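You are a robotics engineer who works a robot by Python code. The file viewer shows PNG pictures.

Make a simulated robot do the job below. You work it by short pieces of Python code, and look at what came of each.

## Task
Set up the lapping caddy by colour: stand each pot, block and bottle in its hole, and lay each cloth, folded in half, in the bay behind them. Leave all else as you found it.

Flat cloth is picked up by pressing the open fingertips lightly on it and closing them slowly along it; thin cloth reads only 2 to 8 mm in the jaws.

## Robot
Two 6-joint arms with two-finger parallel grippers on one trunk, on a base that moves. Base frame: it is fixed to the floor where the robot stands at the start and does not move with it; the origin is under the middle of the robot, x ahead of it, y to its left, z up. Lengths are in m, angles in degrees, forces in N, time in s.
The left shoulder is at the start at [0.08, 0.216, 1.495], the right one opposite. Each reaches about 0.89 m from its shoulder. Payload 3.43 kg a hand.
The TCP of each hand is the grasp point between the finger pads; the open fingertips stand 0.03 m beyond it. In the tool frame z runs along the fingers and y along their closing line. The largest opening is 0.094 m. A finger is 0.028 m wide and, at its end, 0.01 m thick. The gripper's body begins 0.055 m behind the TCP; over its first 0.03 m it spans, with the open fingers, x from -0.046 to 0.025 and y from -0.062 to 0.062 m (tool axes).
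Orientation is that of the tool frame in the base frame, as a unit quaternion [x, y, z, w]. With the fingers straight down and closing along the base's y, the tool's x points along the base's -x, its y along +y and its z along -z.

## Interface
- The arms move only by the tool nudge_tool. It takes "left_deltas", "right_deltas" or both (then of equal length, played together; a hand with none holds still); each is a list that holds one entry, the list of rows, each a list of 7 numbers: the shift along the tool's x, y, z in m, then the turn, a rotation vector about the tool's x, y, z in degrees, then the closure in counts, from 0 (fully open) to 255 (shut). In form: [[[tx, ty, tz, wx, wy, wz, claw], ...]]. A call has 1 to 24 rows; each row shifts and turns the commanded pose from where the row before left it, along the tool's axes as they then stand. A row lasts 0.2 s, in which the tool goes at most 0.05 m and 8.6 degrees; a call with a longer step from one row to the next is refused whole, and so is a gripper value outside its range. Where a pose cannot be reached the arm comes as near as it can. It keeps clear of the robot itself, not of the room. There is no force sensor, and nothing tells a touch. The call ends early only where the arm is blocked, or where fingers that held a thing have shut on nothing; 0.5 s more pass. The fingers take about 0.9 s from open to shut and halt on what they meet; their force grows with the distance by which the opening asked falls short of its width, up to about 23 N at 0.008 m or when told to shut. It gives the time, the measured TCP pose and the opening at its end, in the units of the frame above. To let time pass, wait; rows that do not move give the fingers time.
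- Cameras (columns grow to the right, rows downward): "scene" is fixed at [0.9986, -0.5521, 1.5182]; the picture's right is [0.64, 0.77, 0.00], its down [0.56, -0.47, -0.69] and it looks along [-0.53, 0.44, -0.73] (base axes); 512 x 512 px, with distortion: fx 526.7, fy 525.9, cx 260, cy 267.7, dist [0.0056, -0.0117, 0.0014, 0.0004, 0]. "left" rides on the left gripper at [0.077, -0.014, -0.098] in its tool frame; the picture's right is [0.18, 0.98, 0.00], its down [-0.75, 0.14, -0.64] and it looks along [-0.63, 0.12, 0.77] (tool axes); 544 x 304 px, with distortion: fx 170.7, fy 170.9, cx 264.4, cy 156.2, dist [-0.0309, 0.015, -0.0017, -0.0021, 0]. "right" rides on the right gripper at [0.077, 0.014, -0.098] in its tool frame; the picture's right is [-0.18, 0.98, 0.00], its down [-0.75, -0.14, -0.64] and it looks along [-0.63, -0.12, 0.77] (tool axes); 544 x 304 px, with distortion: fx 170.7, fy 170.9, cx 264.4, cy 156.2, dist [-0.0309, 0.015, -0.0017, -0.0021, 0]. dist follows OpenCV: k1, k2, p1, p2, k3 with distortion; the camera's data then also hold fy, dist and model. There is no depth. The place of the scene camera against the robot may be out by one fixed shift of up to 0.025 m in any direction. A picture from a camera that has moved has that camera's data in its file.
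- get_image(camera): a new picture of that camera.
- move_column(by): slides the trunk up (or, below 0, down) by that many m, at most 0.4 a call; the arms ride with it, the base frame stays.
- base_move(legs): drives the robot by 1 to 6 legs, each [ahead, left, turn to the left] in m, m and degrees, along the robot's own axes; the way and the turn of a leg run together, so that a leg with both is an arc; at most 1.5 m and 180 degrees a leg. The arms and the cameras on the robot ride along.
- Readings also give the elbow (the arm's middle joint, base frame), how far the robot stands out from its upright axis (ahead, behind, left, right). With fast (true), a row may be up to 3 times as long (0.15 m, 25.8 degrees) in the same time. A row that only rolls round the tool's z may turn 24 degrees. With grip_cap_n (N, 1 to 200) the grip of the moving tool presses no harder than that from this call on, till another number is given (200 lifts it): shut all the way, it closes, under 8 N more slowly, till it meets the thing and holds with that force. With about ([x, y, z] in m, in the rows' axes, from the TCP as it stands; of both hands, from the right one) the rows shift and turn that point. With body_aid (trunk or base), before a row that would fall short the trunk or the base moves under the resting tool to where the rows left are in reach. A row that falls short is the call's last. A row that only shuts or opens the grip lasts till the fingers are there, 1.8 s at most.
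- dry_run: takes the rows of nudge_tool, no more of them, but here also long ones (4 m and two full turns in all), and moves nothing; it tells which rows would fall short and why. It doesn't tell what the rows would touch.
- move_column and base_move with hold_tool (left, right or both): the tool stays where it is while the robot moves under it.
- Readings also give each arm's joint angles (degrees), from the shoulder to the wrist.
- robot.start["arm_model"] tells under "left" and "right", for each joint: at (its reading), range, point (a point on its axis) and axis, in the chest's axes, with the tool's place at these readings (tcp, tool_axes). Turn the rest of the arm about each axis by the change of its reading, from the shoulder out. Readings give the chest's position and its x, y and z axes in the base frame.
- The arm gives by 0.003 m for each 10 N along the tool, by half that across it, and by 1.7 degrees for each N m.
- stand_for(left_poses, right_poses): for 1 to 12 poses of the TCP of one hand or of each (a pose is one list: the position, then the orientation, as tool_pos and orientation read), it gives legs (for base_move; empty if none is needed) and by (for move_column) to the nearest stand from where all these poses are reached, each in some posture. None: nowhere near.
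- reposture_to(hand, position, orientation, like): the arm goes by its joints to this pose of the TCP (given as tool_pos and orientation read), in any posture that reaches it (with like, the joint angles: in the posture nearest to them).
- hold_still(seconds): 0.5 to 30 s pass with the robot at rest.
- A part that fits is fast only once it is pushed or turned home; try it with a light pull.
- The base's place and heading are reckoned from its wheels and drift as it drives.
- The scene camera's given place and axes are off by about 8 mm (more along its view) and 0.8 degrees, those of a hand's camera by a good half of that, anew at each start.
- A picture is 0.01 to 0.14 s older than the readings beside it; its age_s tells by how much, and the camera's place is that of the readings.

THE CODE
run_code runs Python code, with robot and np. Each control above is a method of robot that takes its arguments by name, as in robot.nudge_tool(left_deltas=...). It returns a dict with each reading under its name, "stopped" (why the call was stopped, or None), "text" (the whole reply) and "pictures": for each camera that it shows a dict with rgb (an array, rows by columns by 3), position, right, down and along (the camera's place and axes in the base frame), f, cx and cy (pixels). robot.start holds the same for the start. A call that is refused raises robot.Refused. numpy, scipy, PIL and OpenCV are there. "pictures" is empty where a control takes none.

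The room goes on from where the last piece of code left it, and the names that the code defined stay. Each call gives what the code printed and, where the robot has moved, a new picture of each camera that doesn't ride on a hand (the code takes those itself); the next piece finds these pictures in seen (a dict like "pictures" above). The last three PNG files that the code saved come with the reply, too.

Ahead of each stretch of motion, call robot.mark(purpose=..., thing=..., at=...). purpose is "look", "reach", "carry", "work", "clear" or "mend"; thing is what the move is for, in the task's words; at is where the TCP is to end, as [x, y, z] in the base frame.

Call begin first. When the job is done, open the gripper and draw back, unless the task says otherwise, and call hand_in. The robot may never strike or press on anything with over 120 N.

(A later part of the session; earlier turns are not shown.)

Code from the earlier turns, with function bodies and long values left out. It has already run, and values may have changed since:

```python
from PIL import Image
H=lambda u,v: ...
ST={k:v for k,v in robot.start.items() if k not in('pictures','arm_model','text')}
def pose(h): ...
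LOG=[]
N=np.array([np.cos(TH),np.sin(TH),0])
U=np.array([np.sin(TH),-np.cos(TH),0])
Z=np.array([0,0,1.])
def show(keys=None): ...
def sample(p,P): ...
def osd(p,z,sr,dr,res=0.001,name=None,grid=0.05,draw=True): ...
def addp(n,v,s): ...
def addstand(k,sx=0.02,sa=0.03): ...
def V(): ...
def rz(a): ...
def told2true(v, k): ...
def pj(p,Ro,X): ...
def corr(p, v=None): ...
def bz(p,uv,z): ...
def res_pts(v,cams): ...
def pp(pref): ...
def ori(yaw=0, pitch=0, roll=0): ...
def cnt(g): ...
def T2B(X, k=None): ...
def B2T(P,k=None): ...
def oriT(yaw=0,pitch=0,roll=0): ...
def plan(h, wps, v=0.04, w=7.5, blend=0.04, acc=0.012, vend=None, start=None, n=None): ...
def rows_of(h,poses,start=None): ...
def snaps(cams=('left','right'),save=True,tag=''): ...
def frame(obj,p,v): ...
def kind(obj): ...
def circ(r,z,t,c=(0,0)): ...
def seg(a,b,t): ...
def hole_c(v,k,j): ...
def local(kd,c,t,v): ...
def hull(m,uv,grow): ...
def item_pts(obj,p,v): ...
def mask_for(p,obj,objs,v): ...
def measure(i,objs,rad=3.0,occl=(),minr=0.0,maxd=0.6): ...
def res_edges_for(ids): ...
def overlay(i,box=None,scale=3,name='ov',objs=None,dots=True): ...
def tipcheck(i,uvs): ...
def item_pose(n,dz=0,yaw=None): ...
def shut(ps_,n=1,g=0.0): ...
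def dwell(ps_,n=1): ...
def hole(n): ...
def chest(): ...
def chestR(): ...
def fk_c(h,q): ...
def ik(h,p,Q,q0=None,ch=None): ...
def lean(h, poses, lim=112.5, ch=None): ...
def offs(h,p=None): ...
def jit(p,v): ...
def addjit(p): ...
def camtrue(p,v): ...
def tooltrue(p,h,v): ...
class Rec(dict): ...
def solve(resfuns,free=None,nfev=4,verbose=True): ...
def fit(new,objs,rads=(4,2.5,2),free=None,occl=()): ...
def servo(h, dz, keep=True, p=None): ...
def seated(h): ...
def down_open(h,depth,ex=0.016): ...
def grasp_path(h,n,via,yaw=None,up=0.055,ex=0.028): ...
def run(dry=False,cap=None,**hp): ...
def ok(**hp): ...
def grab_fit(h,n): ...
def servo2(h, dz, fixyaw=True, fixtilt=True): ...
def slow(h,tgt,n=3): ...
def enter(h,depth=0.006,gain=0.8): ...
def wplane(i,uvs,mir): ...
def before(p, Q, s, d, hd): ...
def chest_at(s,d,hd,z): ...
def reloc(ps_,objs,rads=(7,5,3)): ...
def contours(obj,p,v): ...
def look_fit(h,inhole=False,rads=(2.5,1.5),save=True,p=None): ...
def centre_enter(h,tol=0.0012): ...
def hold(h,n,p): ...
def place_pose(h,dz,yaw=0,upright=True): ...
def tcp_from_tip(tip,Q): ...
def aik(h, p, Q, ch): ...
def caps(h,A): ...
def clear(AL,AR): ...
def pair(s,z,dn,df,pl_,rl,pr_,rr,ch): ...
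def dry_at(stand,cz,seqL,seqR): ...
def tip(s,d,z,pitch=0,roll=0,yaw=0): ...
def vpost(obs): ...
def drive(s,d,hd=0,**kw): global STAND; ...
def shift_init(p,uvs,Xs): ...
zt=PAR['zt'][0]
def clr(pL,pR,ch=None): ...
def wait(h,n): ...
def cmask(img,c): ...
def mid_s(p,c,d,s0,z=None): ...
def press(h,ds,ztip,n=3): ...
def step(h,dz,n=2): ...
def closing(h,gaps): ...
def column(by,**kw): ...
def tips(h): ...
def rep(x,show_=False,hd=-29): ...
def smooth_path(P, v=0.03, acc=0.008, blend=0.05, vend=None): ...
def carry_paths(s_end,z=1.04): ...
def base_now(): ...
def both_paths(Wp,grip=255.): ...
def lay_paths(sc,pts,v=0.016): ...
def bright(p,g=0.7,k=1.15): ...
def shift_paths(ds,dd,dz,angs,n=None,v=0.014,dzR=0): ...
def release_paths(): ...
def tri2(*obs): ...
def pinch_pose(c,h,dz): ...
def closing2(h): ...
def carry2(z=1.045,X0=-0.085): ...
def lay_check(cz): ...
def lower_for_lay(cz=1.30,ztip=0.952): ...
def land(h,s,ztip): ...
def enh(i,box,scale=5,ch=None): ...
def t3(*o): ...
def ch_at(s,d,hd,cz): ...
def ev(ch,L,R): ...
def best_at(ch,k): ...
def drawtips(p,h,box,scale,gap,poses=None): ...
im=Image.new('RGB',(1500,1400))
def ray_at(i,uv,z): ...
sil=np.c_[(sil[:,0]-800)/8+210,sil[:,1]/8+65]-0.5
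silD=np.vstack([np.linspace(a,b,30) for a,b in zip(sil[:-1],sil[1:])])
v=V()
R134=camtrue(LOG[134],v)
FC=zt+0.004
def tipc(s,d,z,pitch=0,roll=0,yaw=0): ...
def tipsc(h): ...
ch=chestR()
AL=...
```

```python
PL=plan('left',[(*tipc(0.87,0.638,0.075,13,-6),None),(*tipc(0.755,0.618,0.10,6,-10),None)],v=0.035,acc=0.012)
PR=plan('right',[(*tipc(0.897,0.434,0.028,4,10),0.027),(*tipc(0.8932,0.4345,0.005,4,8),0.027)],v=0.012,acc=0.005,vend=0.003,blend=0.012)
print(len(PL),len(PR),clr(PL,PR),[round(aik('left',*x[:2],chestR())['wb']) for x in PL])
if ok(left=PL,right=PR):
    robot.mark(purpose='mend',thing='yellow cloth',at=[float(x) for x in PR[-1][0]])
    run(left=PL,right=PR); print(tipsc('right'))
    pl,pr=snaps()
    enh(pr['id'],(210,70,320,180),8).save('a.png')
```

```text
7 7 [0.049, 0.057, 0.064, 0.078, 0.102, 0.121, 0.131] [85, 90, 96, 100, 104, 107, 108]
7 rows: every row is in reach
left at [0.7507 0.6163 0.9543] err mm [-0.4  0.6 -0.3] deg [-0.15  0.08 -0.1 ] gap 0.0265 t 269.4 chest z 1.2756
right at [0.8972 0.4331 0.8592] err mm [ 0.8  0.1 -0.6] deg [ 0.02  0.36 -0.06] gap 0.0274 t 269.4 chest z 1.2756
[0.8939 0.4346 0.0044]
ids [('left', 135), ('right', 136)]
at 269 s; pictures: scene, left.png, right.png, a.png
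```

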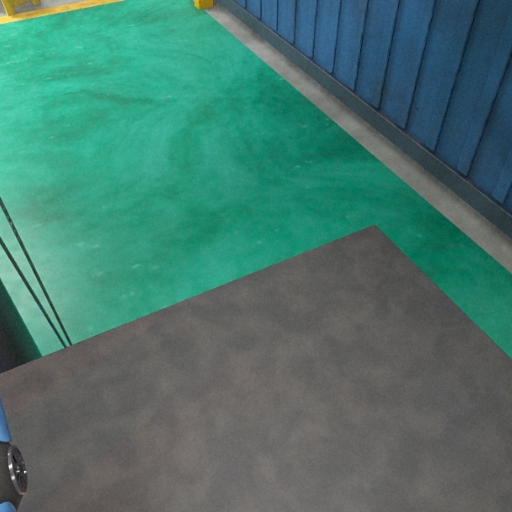

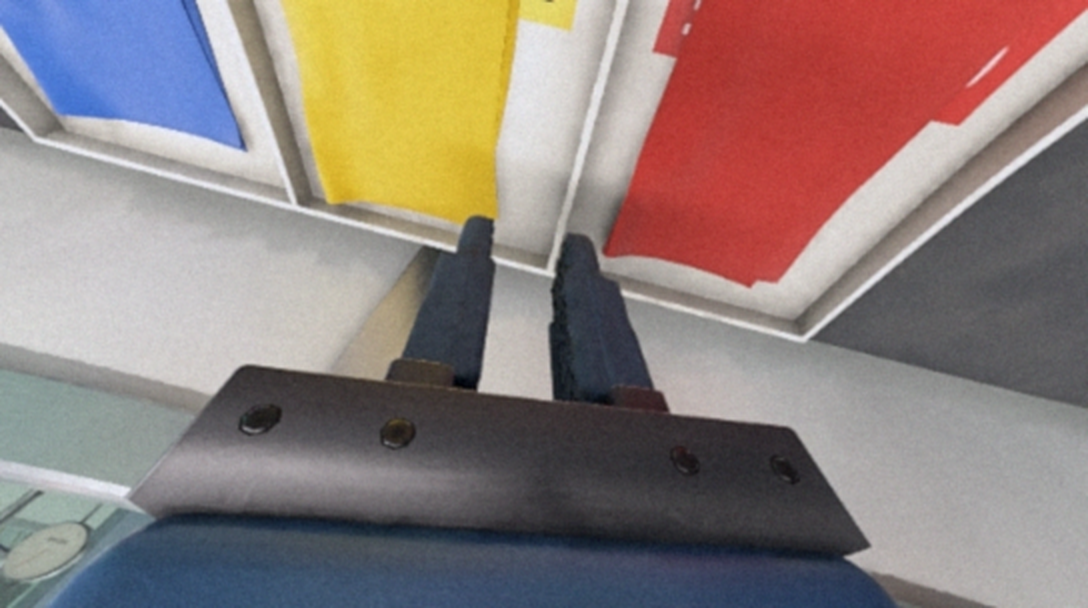

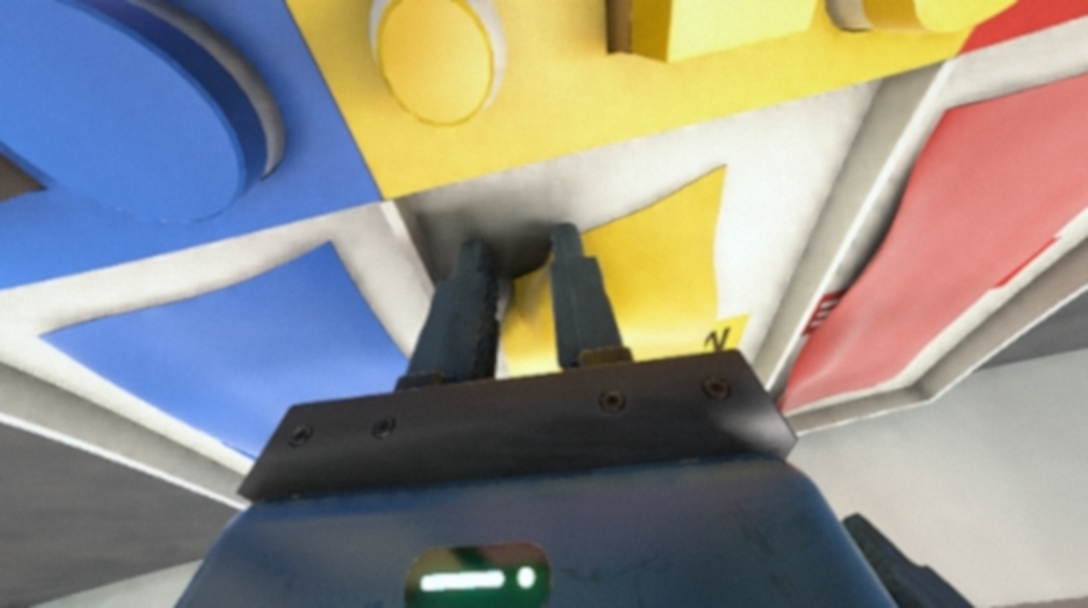

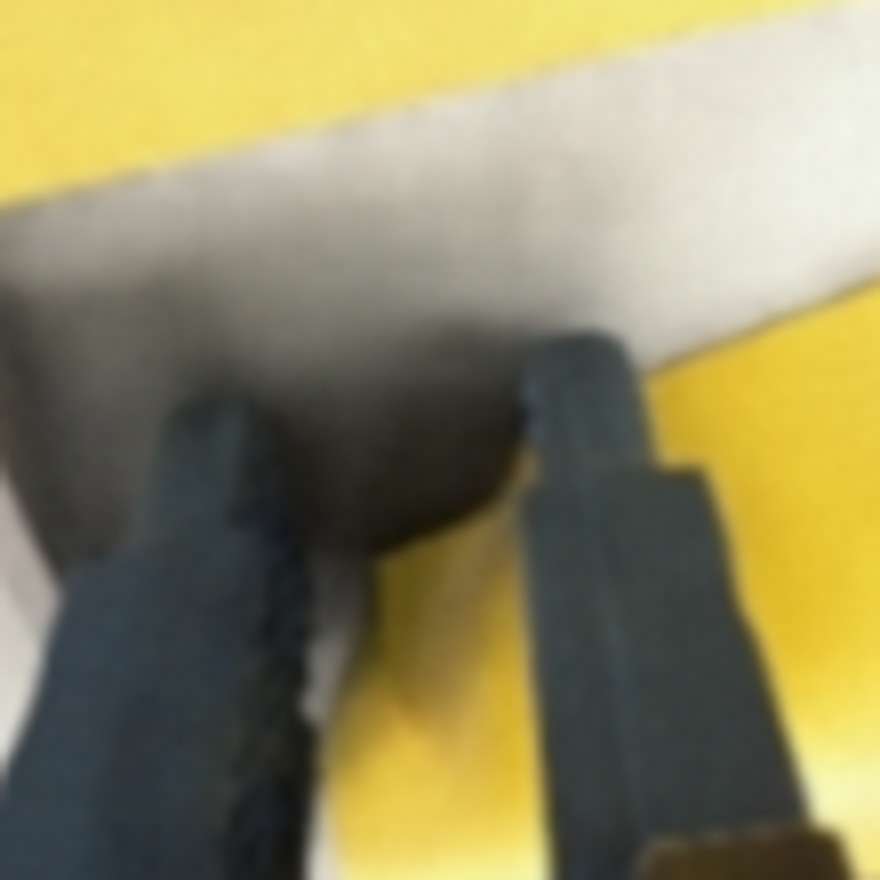

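```python
p,Q=pose('right')
PR=[(p+0.002*N*f-0.0027*Z*f-0.0007*U*f,Q,cnt(g)) for f,g in((0.3,0.022),(0.6,0.016),(0.85,0.010),(1,0.004),(1,0.0))]+[(p+0.002*N-0.0027*Z-0.0007*U,Q,255.)]
run(right=PR); print(tipsc('right'),ST['right_finger_gap'])
pr,=snaps(['right'])
enh(pr['id'],(210,70,320,180),8).save('a.png')
```

```text
right at [0.8955 0.4353 0.8581] err mm [-0.9  0.2  1.6] deg [0.04 0.17 0.06] gap 0.0027 t 271.7 chest z 1.2756
[0.8923 0.4369 0.0033] 0.0027
ids [('right', 137)]
at 272 s; pictures: scene, right.png, a.png
```

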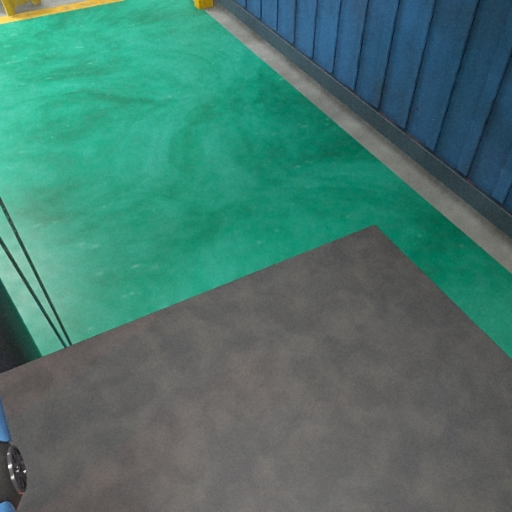

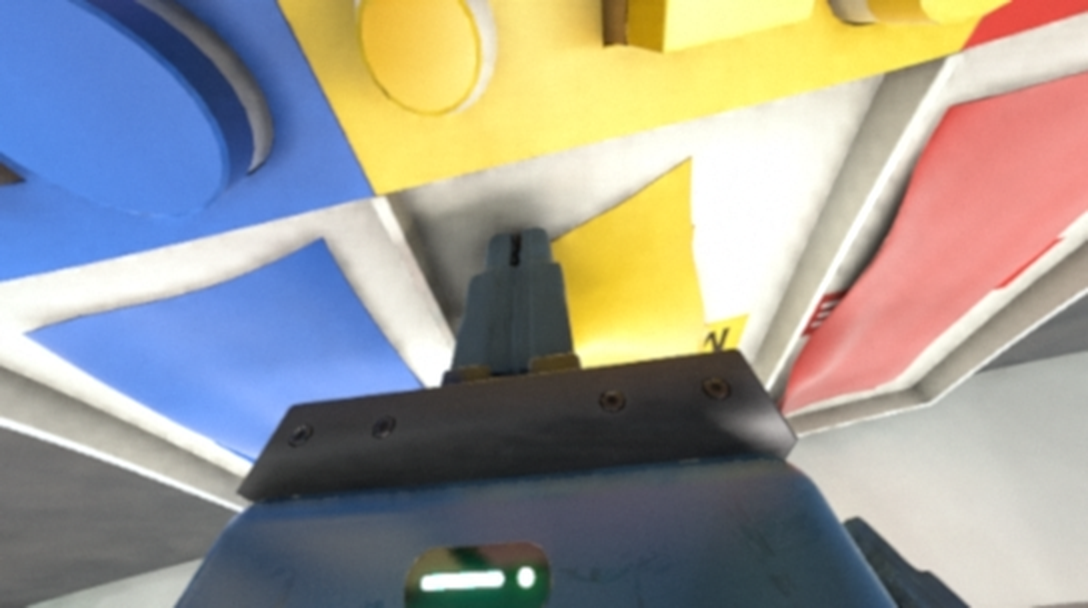

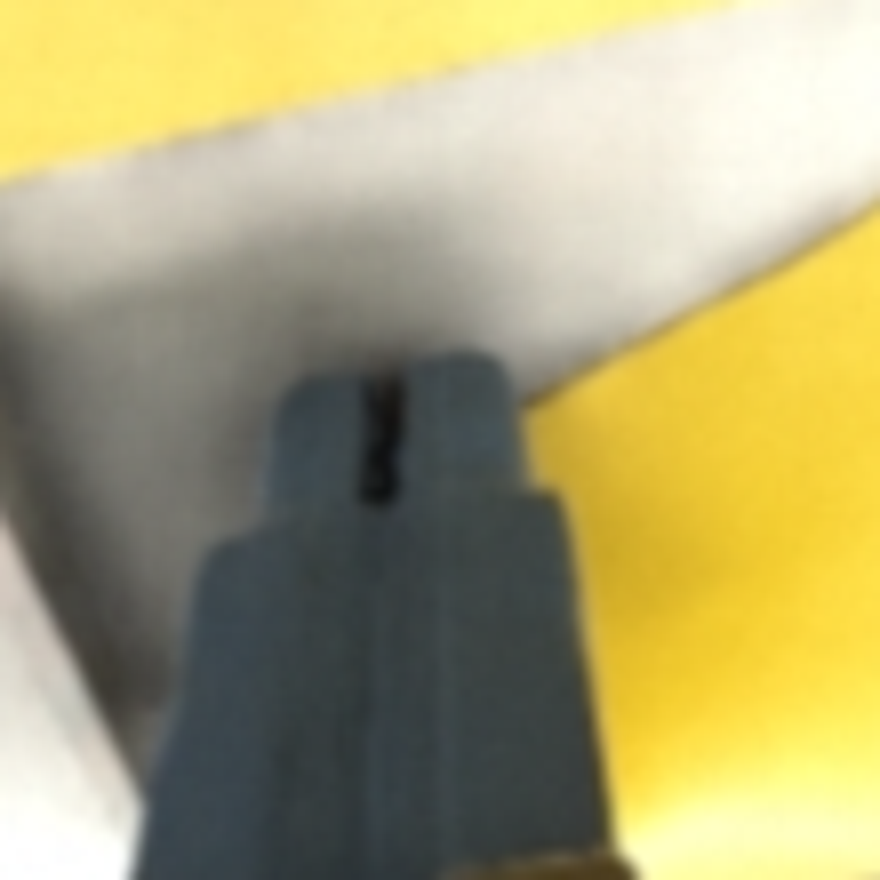

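```python
print(bz(pr,H(691,156),FC+0.002),bz(pr,H(694,228),FC+0.002),bz(LOG[136],H(725,165),FC+0.002))
im=Image.new('RGB',(1500,800))
for k,i in enumerate([136,137]): im.paste(osd(corr(LOG[i]),FC+0.002,(0.76,0.94),(0.38,0.572),0.00024,grid=0.02),(750*k,0))
im.save('a.png')
```

```text
[0.8199 0.4087 0.8346] [0.8135 0.4421 0.8346] [0.8053 0.4146 0.8346]
at 272 s; pictures: a.png
```

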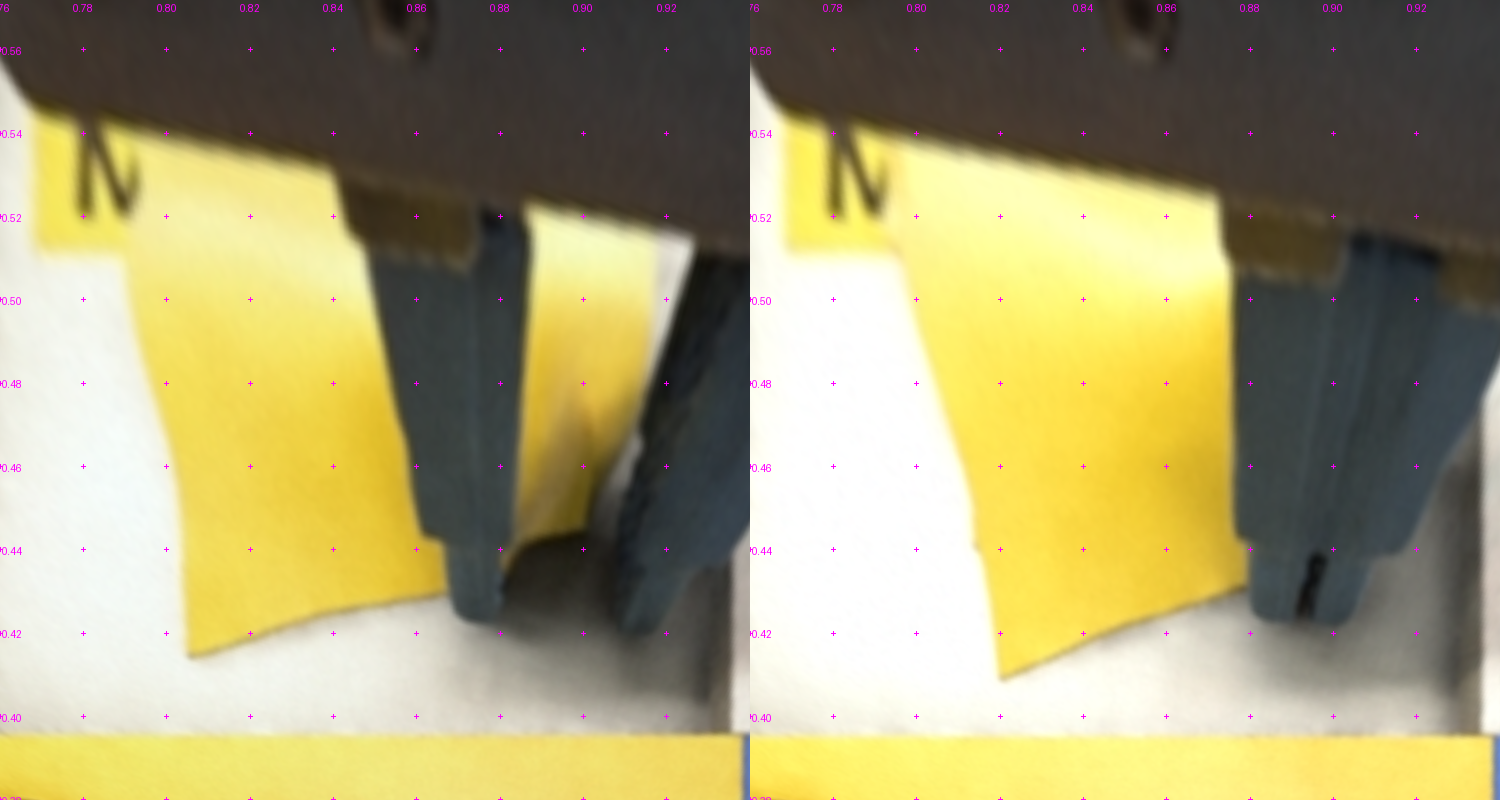

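```python
PR=plan('right',[(*tipc(0.882,0.441,0.045,3,12),None),(*tipc(0.848,0.461,0.095,2,16),None)],v=0.016,acc=0.006,vend=0.005,blend=0.03)
ch=chestR(); print(len(PR),clr([(*pose('left'),0)],PR),max(aik('right',*x[:2],ch)['D'] for x in PR))
if ok(right=PR):
    robot.mark(purpose='mend',thing='yellow cloth',at=[float(x) for x in PR[-1][0]])
    run(right=PR); print(tipsc('right'),ST['right_finger_gap'])
    pl,pr=snaps()
    enh(pr['id'],(190,20,340,170),6).save('a.png')
```

```text
9 [0.127, 0.12, 0.11, 0.101, 0.091, 0.08, 0.07, 0.064, 0.061] 0.6760778985214907
9 rows: every row is in reach
right at [0.8545 0.4603 0.9475] err mm [ 0.3  0.  -1.7] deg [0.03 0.02 0.09] gap 0.0027 t 273.9 chest z 1.2756
[0.8483 0.461  0.0933] 0.0027
ids [('left', 138), ('right', 139)]
at 274 s; pictures: scene, left.png, right.png, a.png
```

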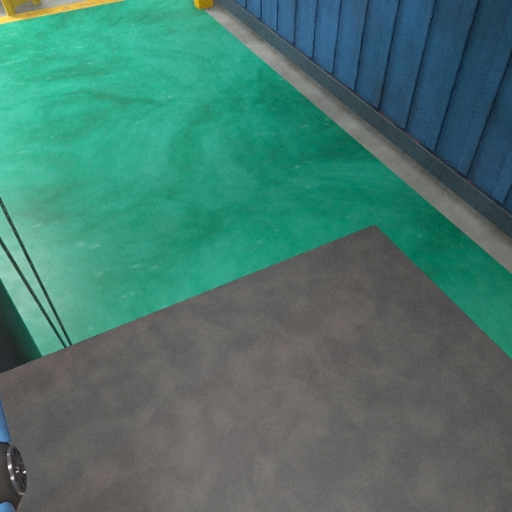

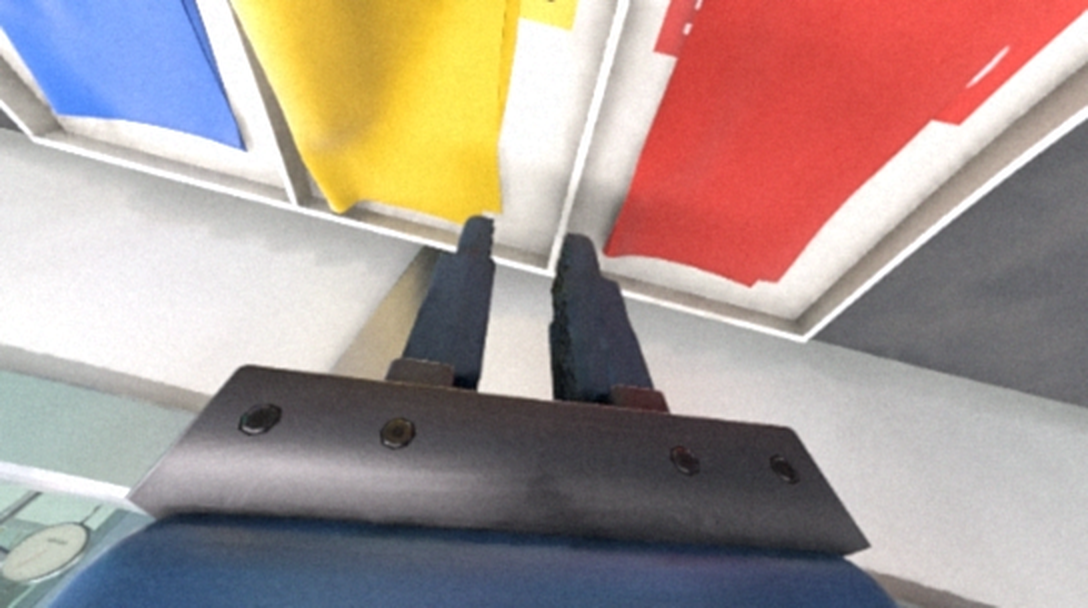

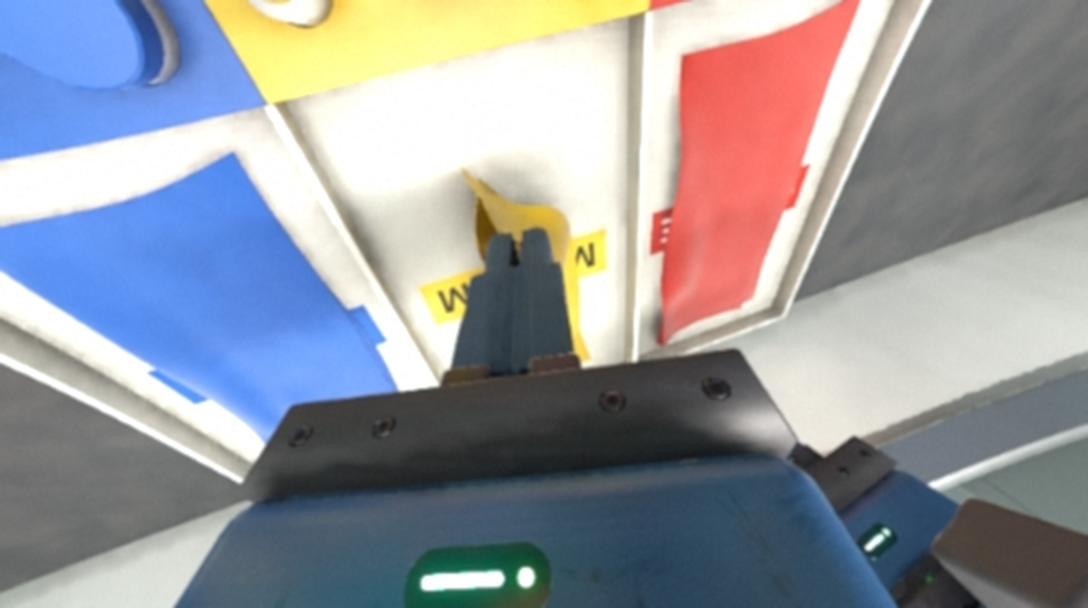

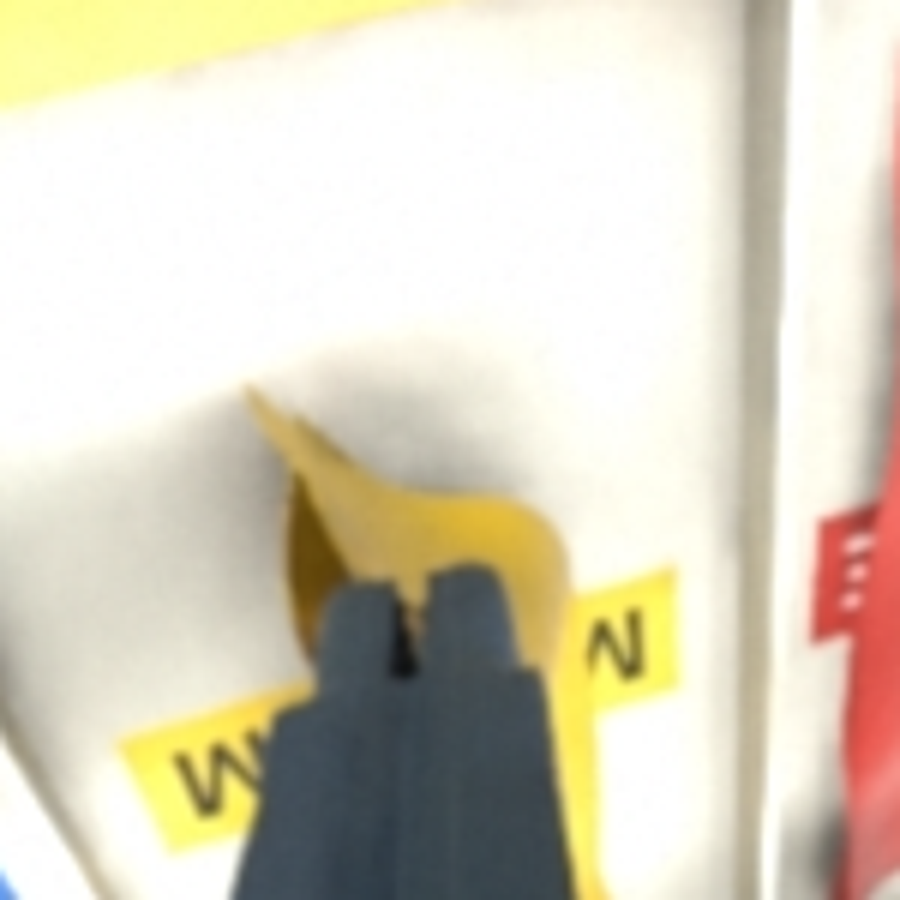

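```python
for z in (0.002,0.01,0.02,0.03): print(z,bz(pr,(239,88.3),FC+z)[:2],bz(pr,(230.6,83.8),FC+z)[:2],bz(pr,(242,131),FC+z)[:2],bz(pr,(281,106),FC+z)[:2])
im=Image.new('RGB',(1500,900))
for k,i in enumerate([135,138]): im.paste(osd(corr(LOG[i]),FC+0.002,(0.76,0.94),(0.49,0.706),0.00024,grid=0.02),(750*k,0))
im.save('a.png')
Rc,c=chestR(); AL=aik('left',*pose('left'),(Rc,c))
for X in[(0.845,0.478,0.14,8,25),(0.845,0.478,0.14,10,25),(0.845,0.478,0.14,8,30),(0.84,0.485,0.15,10,28),(0.84,0.485,0.15,12,25),(0.84,0.485,0.15,6,35)]:
    A=aik('right',*tipc(*X),(Rc,c)); print('   ',X,round(A['D'],3),round(A['wb']),round(A['j1']),round(clear(AL,A),3))
```

```text
0.002 [0.8501 0.4518] [0.8584 0.444 ] [0.8624 0.5111] [0.7991 0.4912]
0.01 [0.8507 0.4491] [0.8587 0.4416] [0.8626 0.5062] [0.8016 0.4871]
0.02 [0.8515 0.4458] [0.8592 0.4387] [0.8629 0.5002] [0.8048 0.482 ]
0.03 [0.8524 0.4425] [0.8596 0.4357] [0.8631 0.4942] [0.808  0.4769]
    (0.845, 0.478, 0.14, 8, 25) 0.662 93 36 0.077
    (0.845, 0.478, 0.14, 10, 25) 0.655 93 36 0.079
    (0.845, 0.478, 0.14, 8, 30) 0.663 92 35 0.085
    (0.84, 0.485, 0.15, 10, 28) 0.662 91 36 0.077
    (0.84, 0.485, 0.15, 12, 25) 0.655 92 37 0.072
    (0.84, 0.485, 0.15, 6, 35) 0.676 89 33 0.079
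at 274 s; pictures: a.png
```

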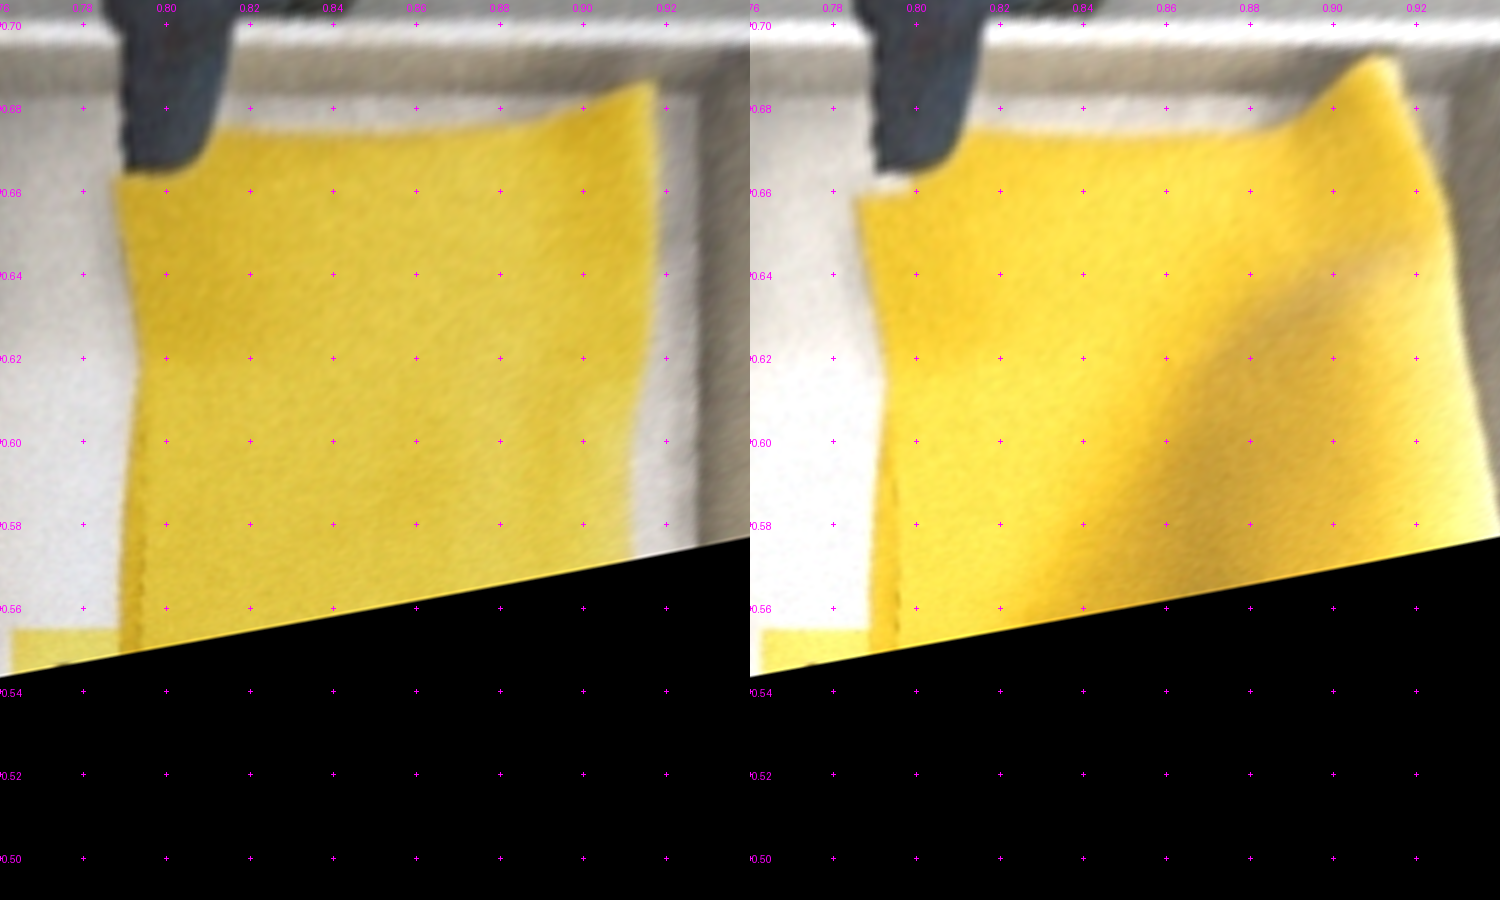

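```python
PR=plan('right',[(*tipc(0.848,0.478,0.135,6,27),None)],v=0.014,acc=0.006,vend=0.005)
ch=chestR(); print(len(PR),clr([(*pose('left'),0)],PR),[round(aik('right',*x[:2],ch)['D'],3) for x in PR])
if max(aik('right',*x[:2],ch)['D'] for x in PR)<0.677 and ok(right=PR):
    robot.mark(purpose='mend',thing='yellow cloth',at=[float(x) for x in PR[-1][0]])
    run(right=PR); print(tipsc('right'),ST['right_finger_gap'])
    pl,pr=snaps()
    enh(pr['id'],(170,30,320,180),6).save('a.png')
```

```text
5 [0.063, 0.066, 0.072, 0.077, 0.079] [np.float64(0.675), np.float64(0.673), np.float64(0.671), np.float64(0.67), np.float64(0.669)]
5 rows: every row is in reach
right at [0.8585 0.4754 0.9872] err mm [ 0.2 -0.5 -0.3] deg [ 0.14  0.03 -0.14] gap 0.0027 t 275.5 chest z 1.2756
[0.8482 0.4776 0.1347] 0.0027
ids [('left', 140), ('right', 141)]
at 276 s; pictures: scene, left.png, right.png, a.png
```

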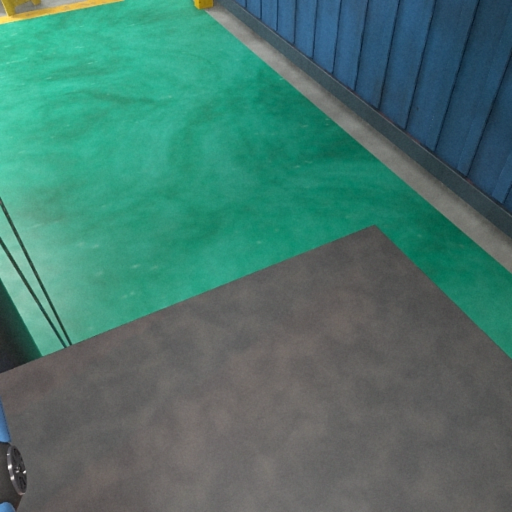

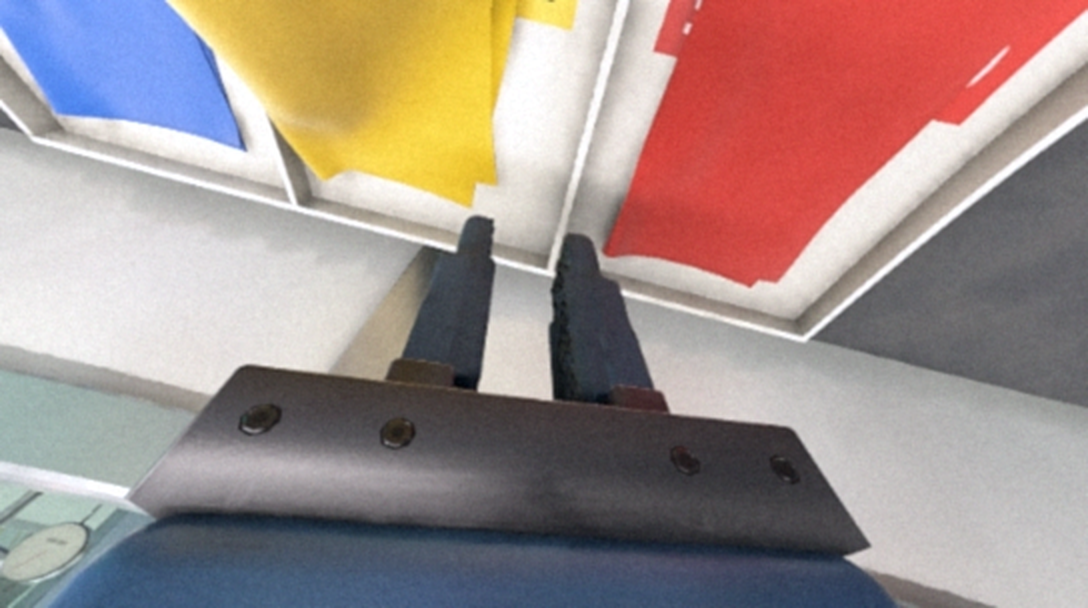

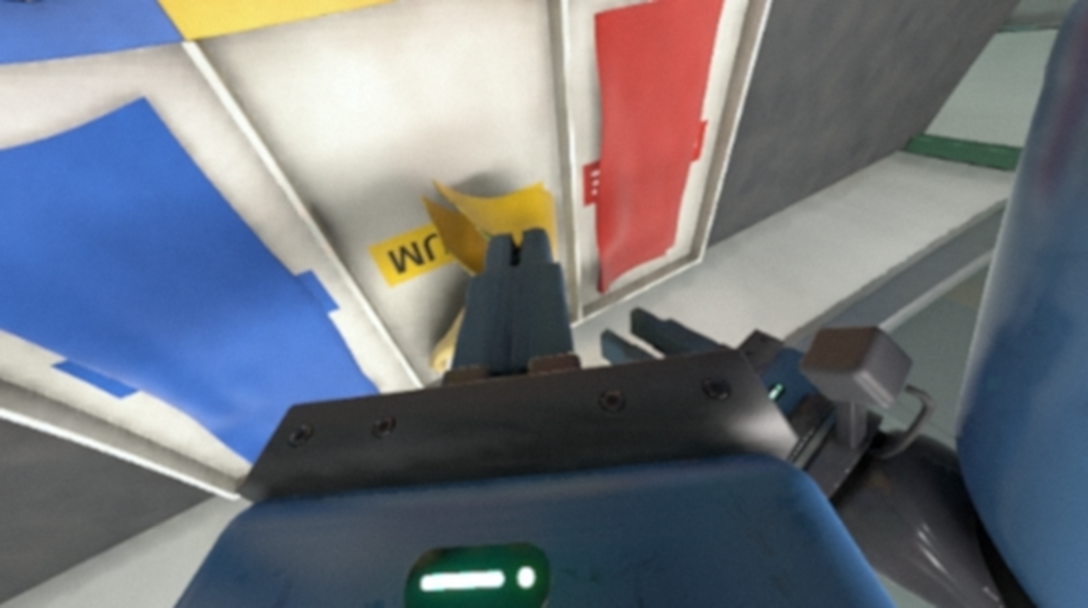

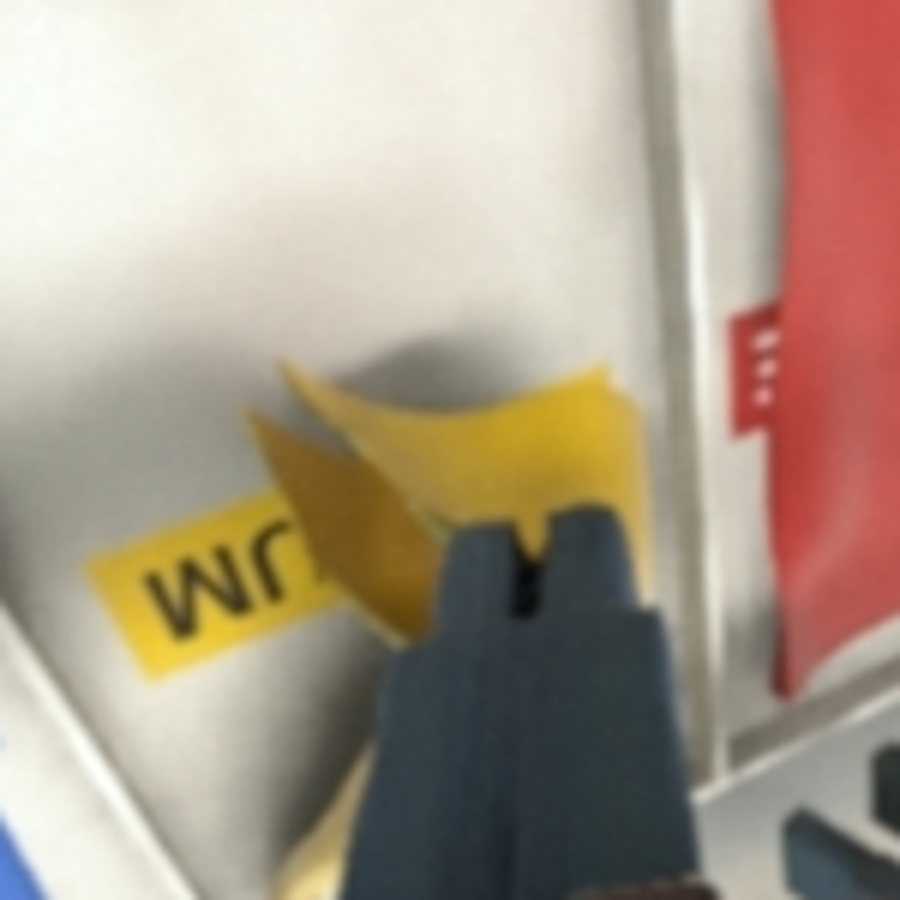

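```python
for z in (0.002,0.01,0.03,0.06,0.09,0.11): print(z,'low corner',bz(pr,(210.3,97.5),FC+z)[:2],'up corner',bz(pr,(216,89.3),FC+z)[:2],'low edge',bz(pr,(237,137),FC+z)[:2],'flare',bz(pr,(271,90.5),FC+z)[:2])
im=Image.new('RGB',(1600,900))
im.paste(osd(corr(LOG[140]),FC+0.002,(0.76,0.952),(0.49,0.706),0.00024,grid=0.02),(0,0))
im.paste(osd(corr(LOG[141]),FC+0.002,(0.75,0.942),(0.46,0.676),0.00024,grid=0.02),(800,0))
im.save('a.png')
enh(140,(100,0,280,120),8).save('b.png')
```

```text
0.002 low corner [0.8651 0.4914] up corner [0.8535 0.4833] low edge [0.8462 0.574 ] flare [0.7679 0.5143]
0.01 low corner [0.866  0.4881] up corner [0.8548 0.4802] low edge [0.8477 0.568 ] flare [0.7719 0.5102]
0.03 low corner [0.8681 0.4797] up corner [0.8579 0.4725] low edge [0.8514 0.5529] flare [0.782 0.5  ]
0.06 low corner [0.8713 0.4672] up corner [0.8625 0.4609] low edge [0.8569 0.5303] flare [0.7971 0.4846]
0.09 low corner [0.8746 0.4546] up corner [0.8671 0.4494] low edge [0.8624 0.5076] flare [0.8121 0.4693]
0.11 low corner [0.8767 0.4462] up corner [0.8702 0.4417] low edge [0.8661 0.4926] flare [0.8222 0.459 ]
at 276 s; pictures: a.png, b.png
```

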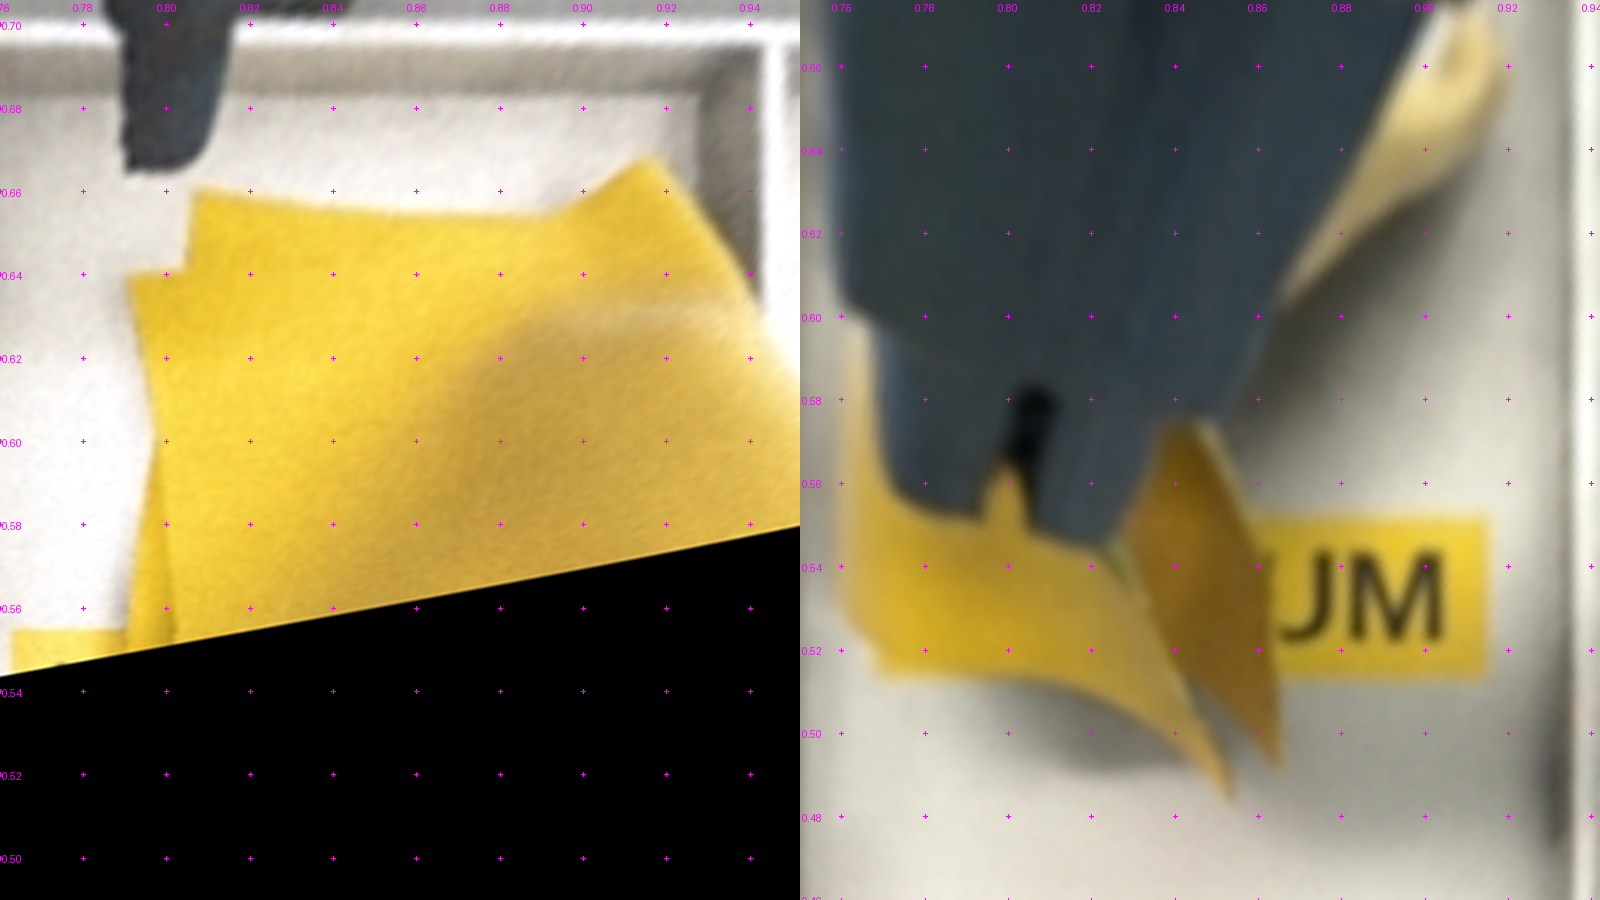

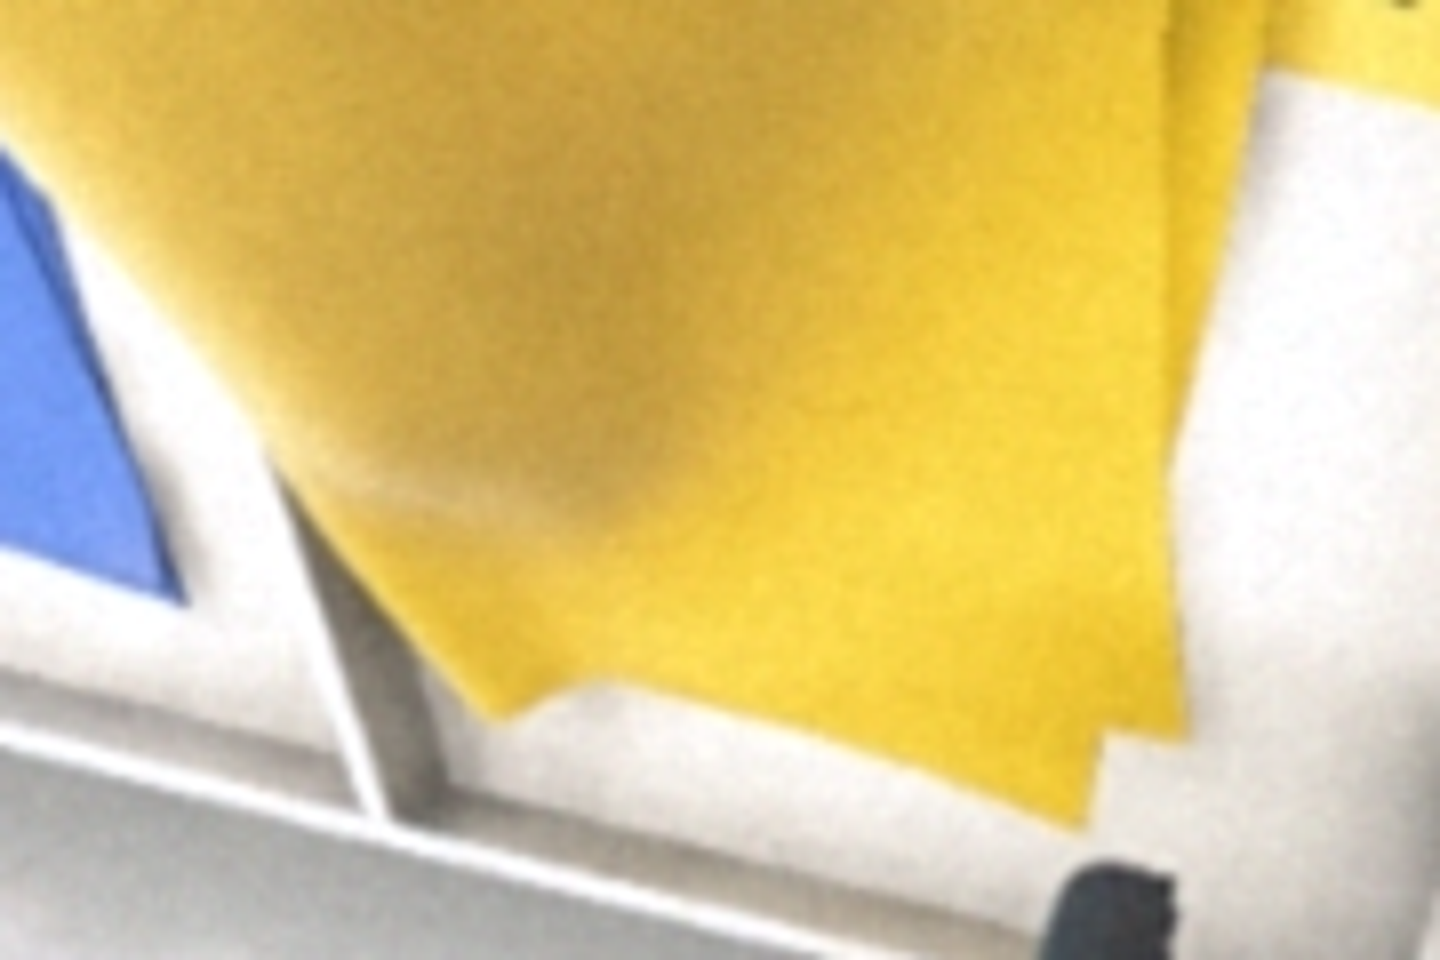

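```python
PR=plan('right',[(*tipc(0.908,0.454,0.075,4,28),None)],v=0.02,acc=0.007,vend=0.005)
PL=plan('left',[(*tipc(0.86,0.627,0.085,10,-8),0.044),(*tipc(0.886,0.63,0.05,11,-8),0.044)],v=0.026,acc=0.007,vend=0.006,blend=0.03)
ch=chestR(); print(len(PL),len(PR),clr(PL,PR),[round(aik('right',*x[:2],ch)['D'],3) for x in PR],[round(aik('left',*x[:2],ch)['D'],3) for x in PL])
for X in [(0.89,0.632,0.005,8,-8),(0.89,0.632,0.005,10,-8),(0.89,0.632,0.005,6,-10)]:
    A=aik('left',*tipc(*X),ch); print(X,A['D'],clear(A,aik('right',*PR[-1][:2],ch)))
print(ok(left=PL,right=PR))
```

```text
9 7 [0.078, 0.074, 0.068, 0.06, 0.053, 0.047, 0.044, 0.043, 0.043] [np.float64(0.668), np.float64(0.666), np.float64(0.664), np.float64(0.663), np.float64(0.662), np.float64(0.662), np.float64(0.662)] [np.float64(0.604), np.float64(0.606), np.float64(0.608), np.float64(0.613), np.float64(0.618), np.float64(0.625), np.float64(0.632), np.float64(0.637), np.float64(0.639)]
(0.89, 0.632, 0.005, 8, -8) 0.6652336026967589 0.045558519082184834
(0.89, 0.632, 0.005, 10, -8) 0.658729414122649 0.04165473110153255
(0.89, 0.632, 0.005, 6, -10) 0.6699573021314005 0.054611302683598636
9 rows: every row is in reach
True
at 276 s; pictures: scene
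```

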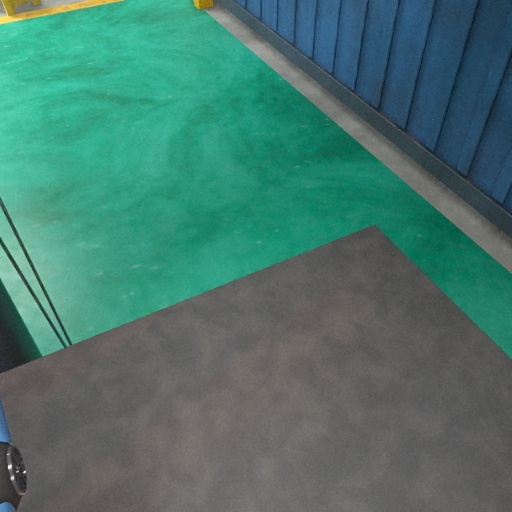

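```python
PR=plan('right',[(*tipc(0.902,0.454,0.075,4,28),None)],v=0.02,acc=0.007,vend=0.005)
PL=plan('left',[(*tipc(0.86,0.627,0.085,8,-8),0.044),(*tipc(0.885,0.631,0.045,8,-8),0.044)],v=0.026,acc=0.007,vend=0.006,blend=0.03)
print(clr(PL,PR))
robot.mark(purpose='mend',thing='yellow cloth',at=[float(x) for x in PL[-1][0]])
run(left=PL,right=PR); print(tipsc('left'),tipsc('right'))
pl,pr=snaps()
im=Image.new('RGB',(1600,900))
im.paste(osd(corr(pl),FC+0.002,(0.76,0.952),(0.49,0.706),0.00024,grid=0.02),(0,0))
im.paste(osd(corr(pr),FC+0.002,(0.76,0.952),(0.39,0.606),0.00024,grid=0.02),(800,0))
im.save('a.png')
```

```text
[0.077, 0.073, 0.066, 0.058, 0.051, 0.047, 0.046, 0.045, 0.043]
left at [0.882  0.6275 0.8996] err mm [ 0.1 -0.4 -0. ] deg [-0.47 -0.24 -0.33] gap 0.0445 t 278.0 chest z 1.2756
right at [0.9128 0.4526 0.9273] err mm [ 0.2 -0.  -0.1] deg [ 0.13 -0.14  0.17] gap 0.0025 t 278.0 chest z 1.2756
[0.8853 0.6304 0.0449] [0.9022 0.454  0.0749]
ids [('left', 142), ('right', 143)]
at 278 s; pictures: scene, left.png, right.png, a.png
```

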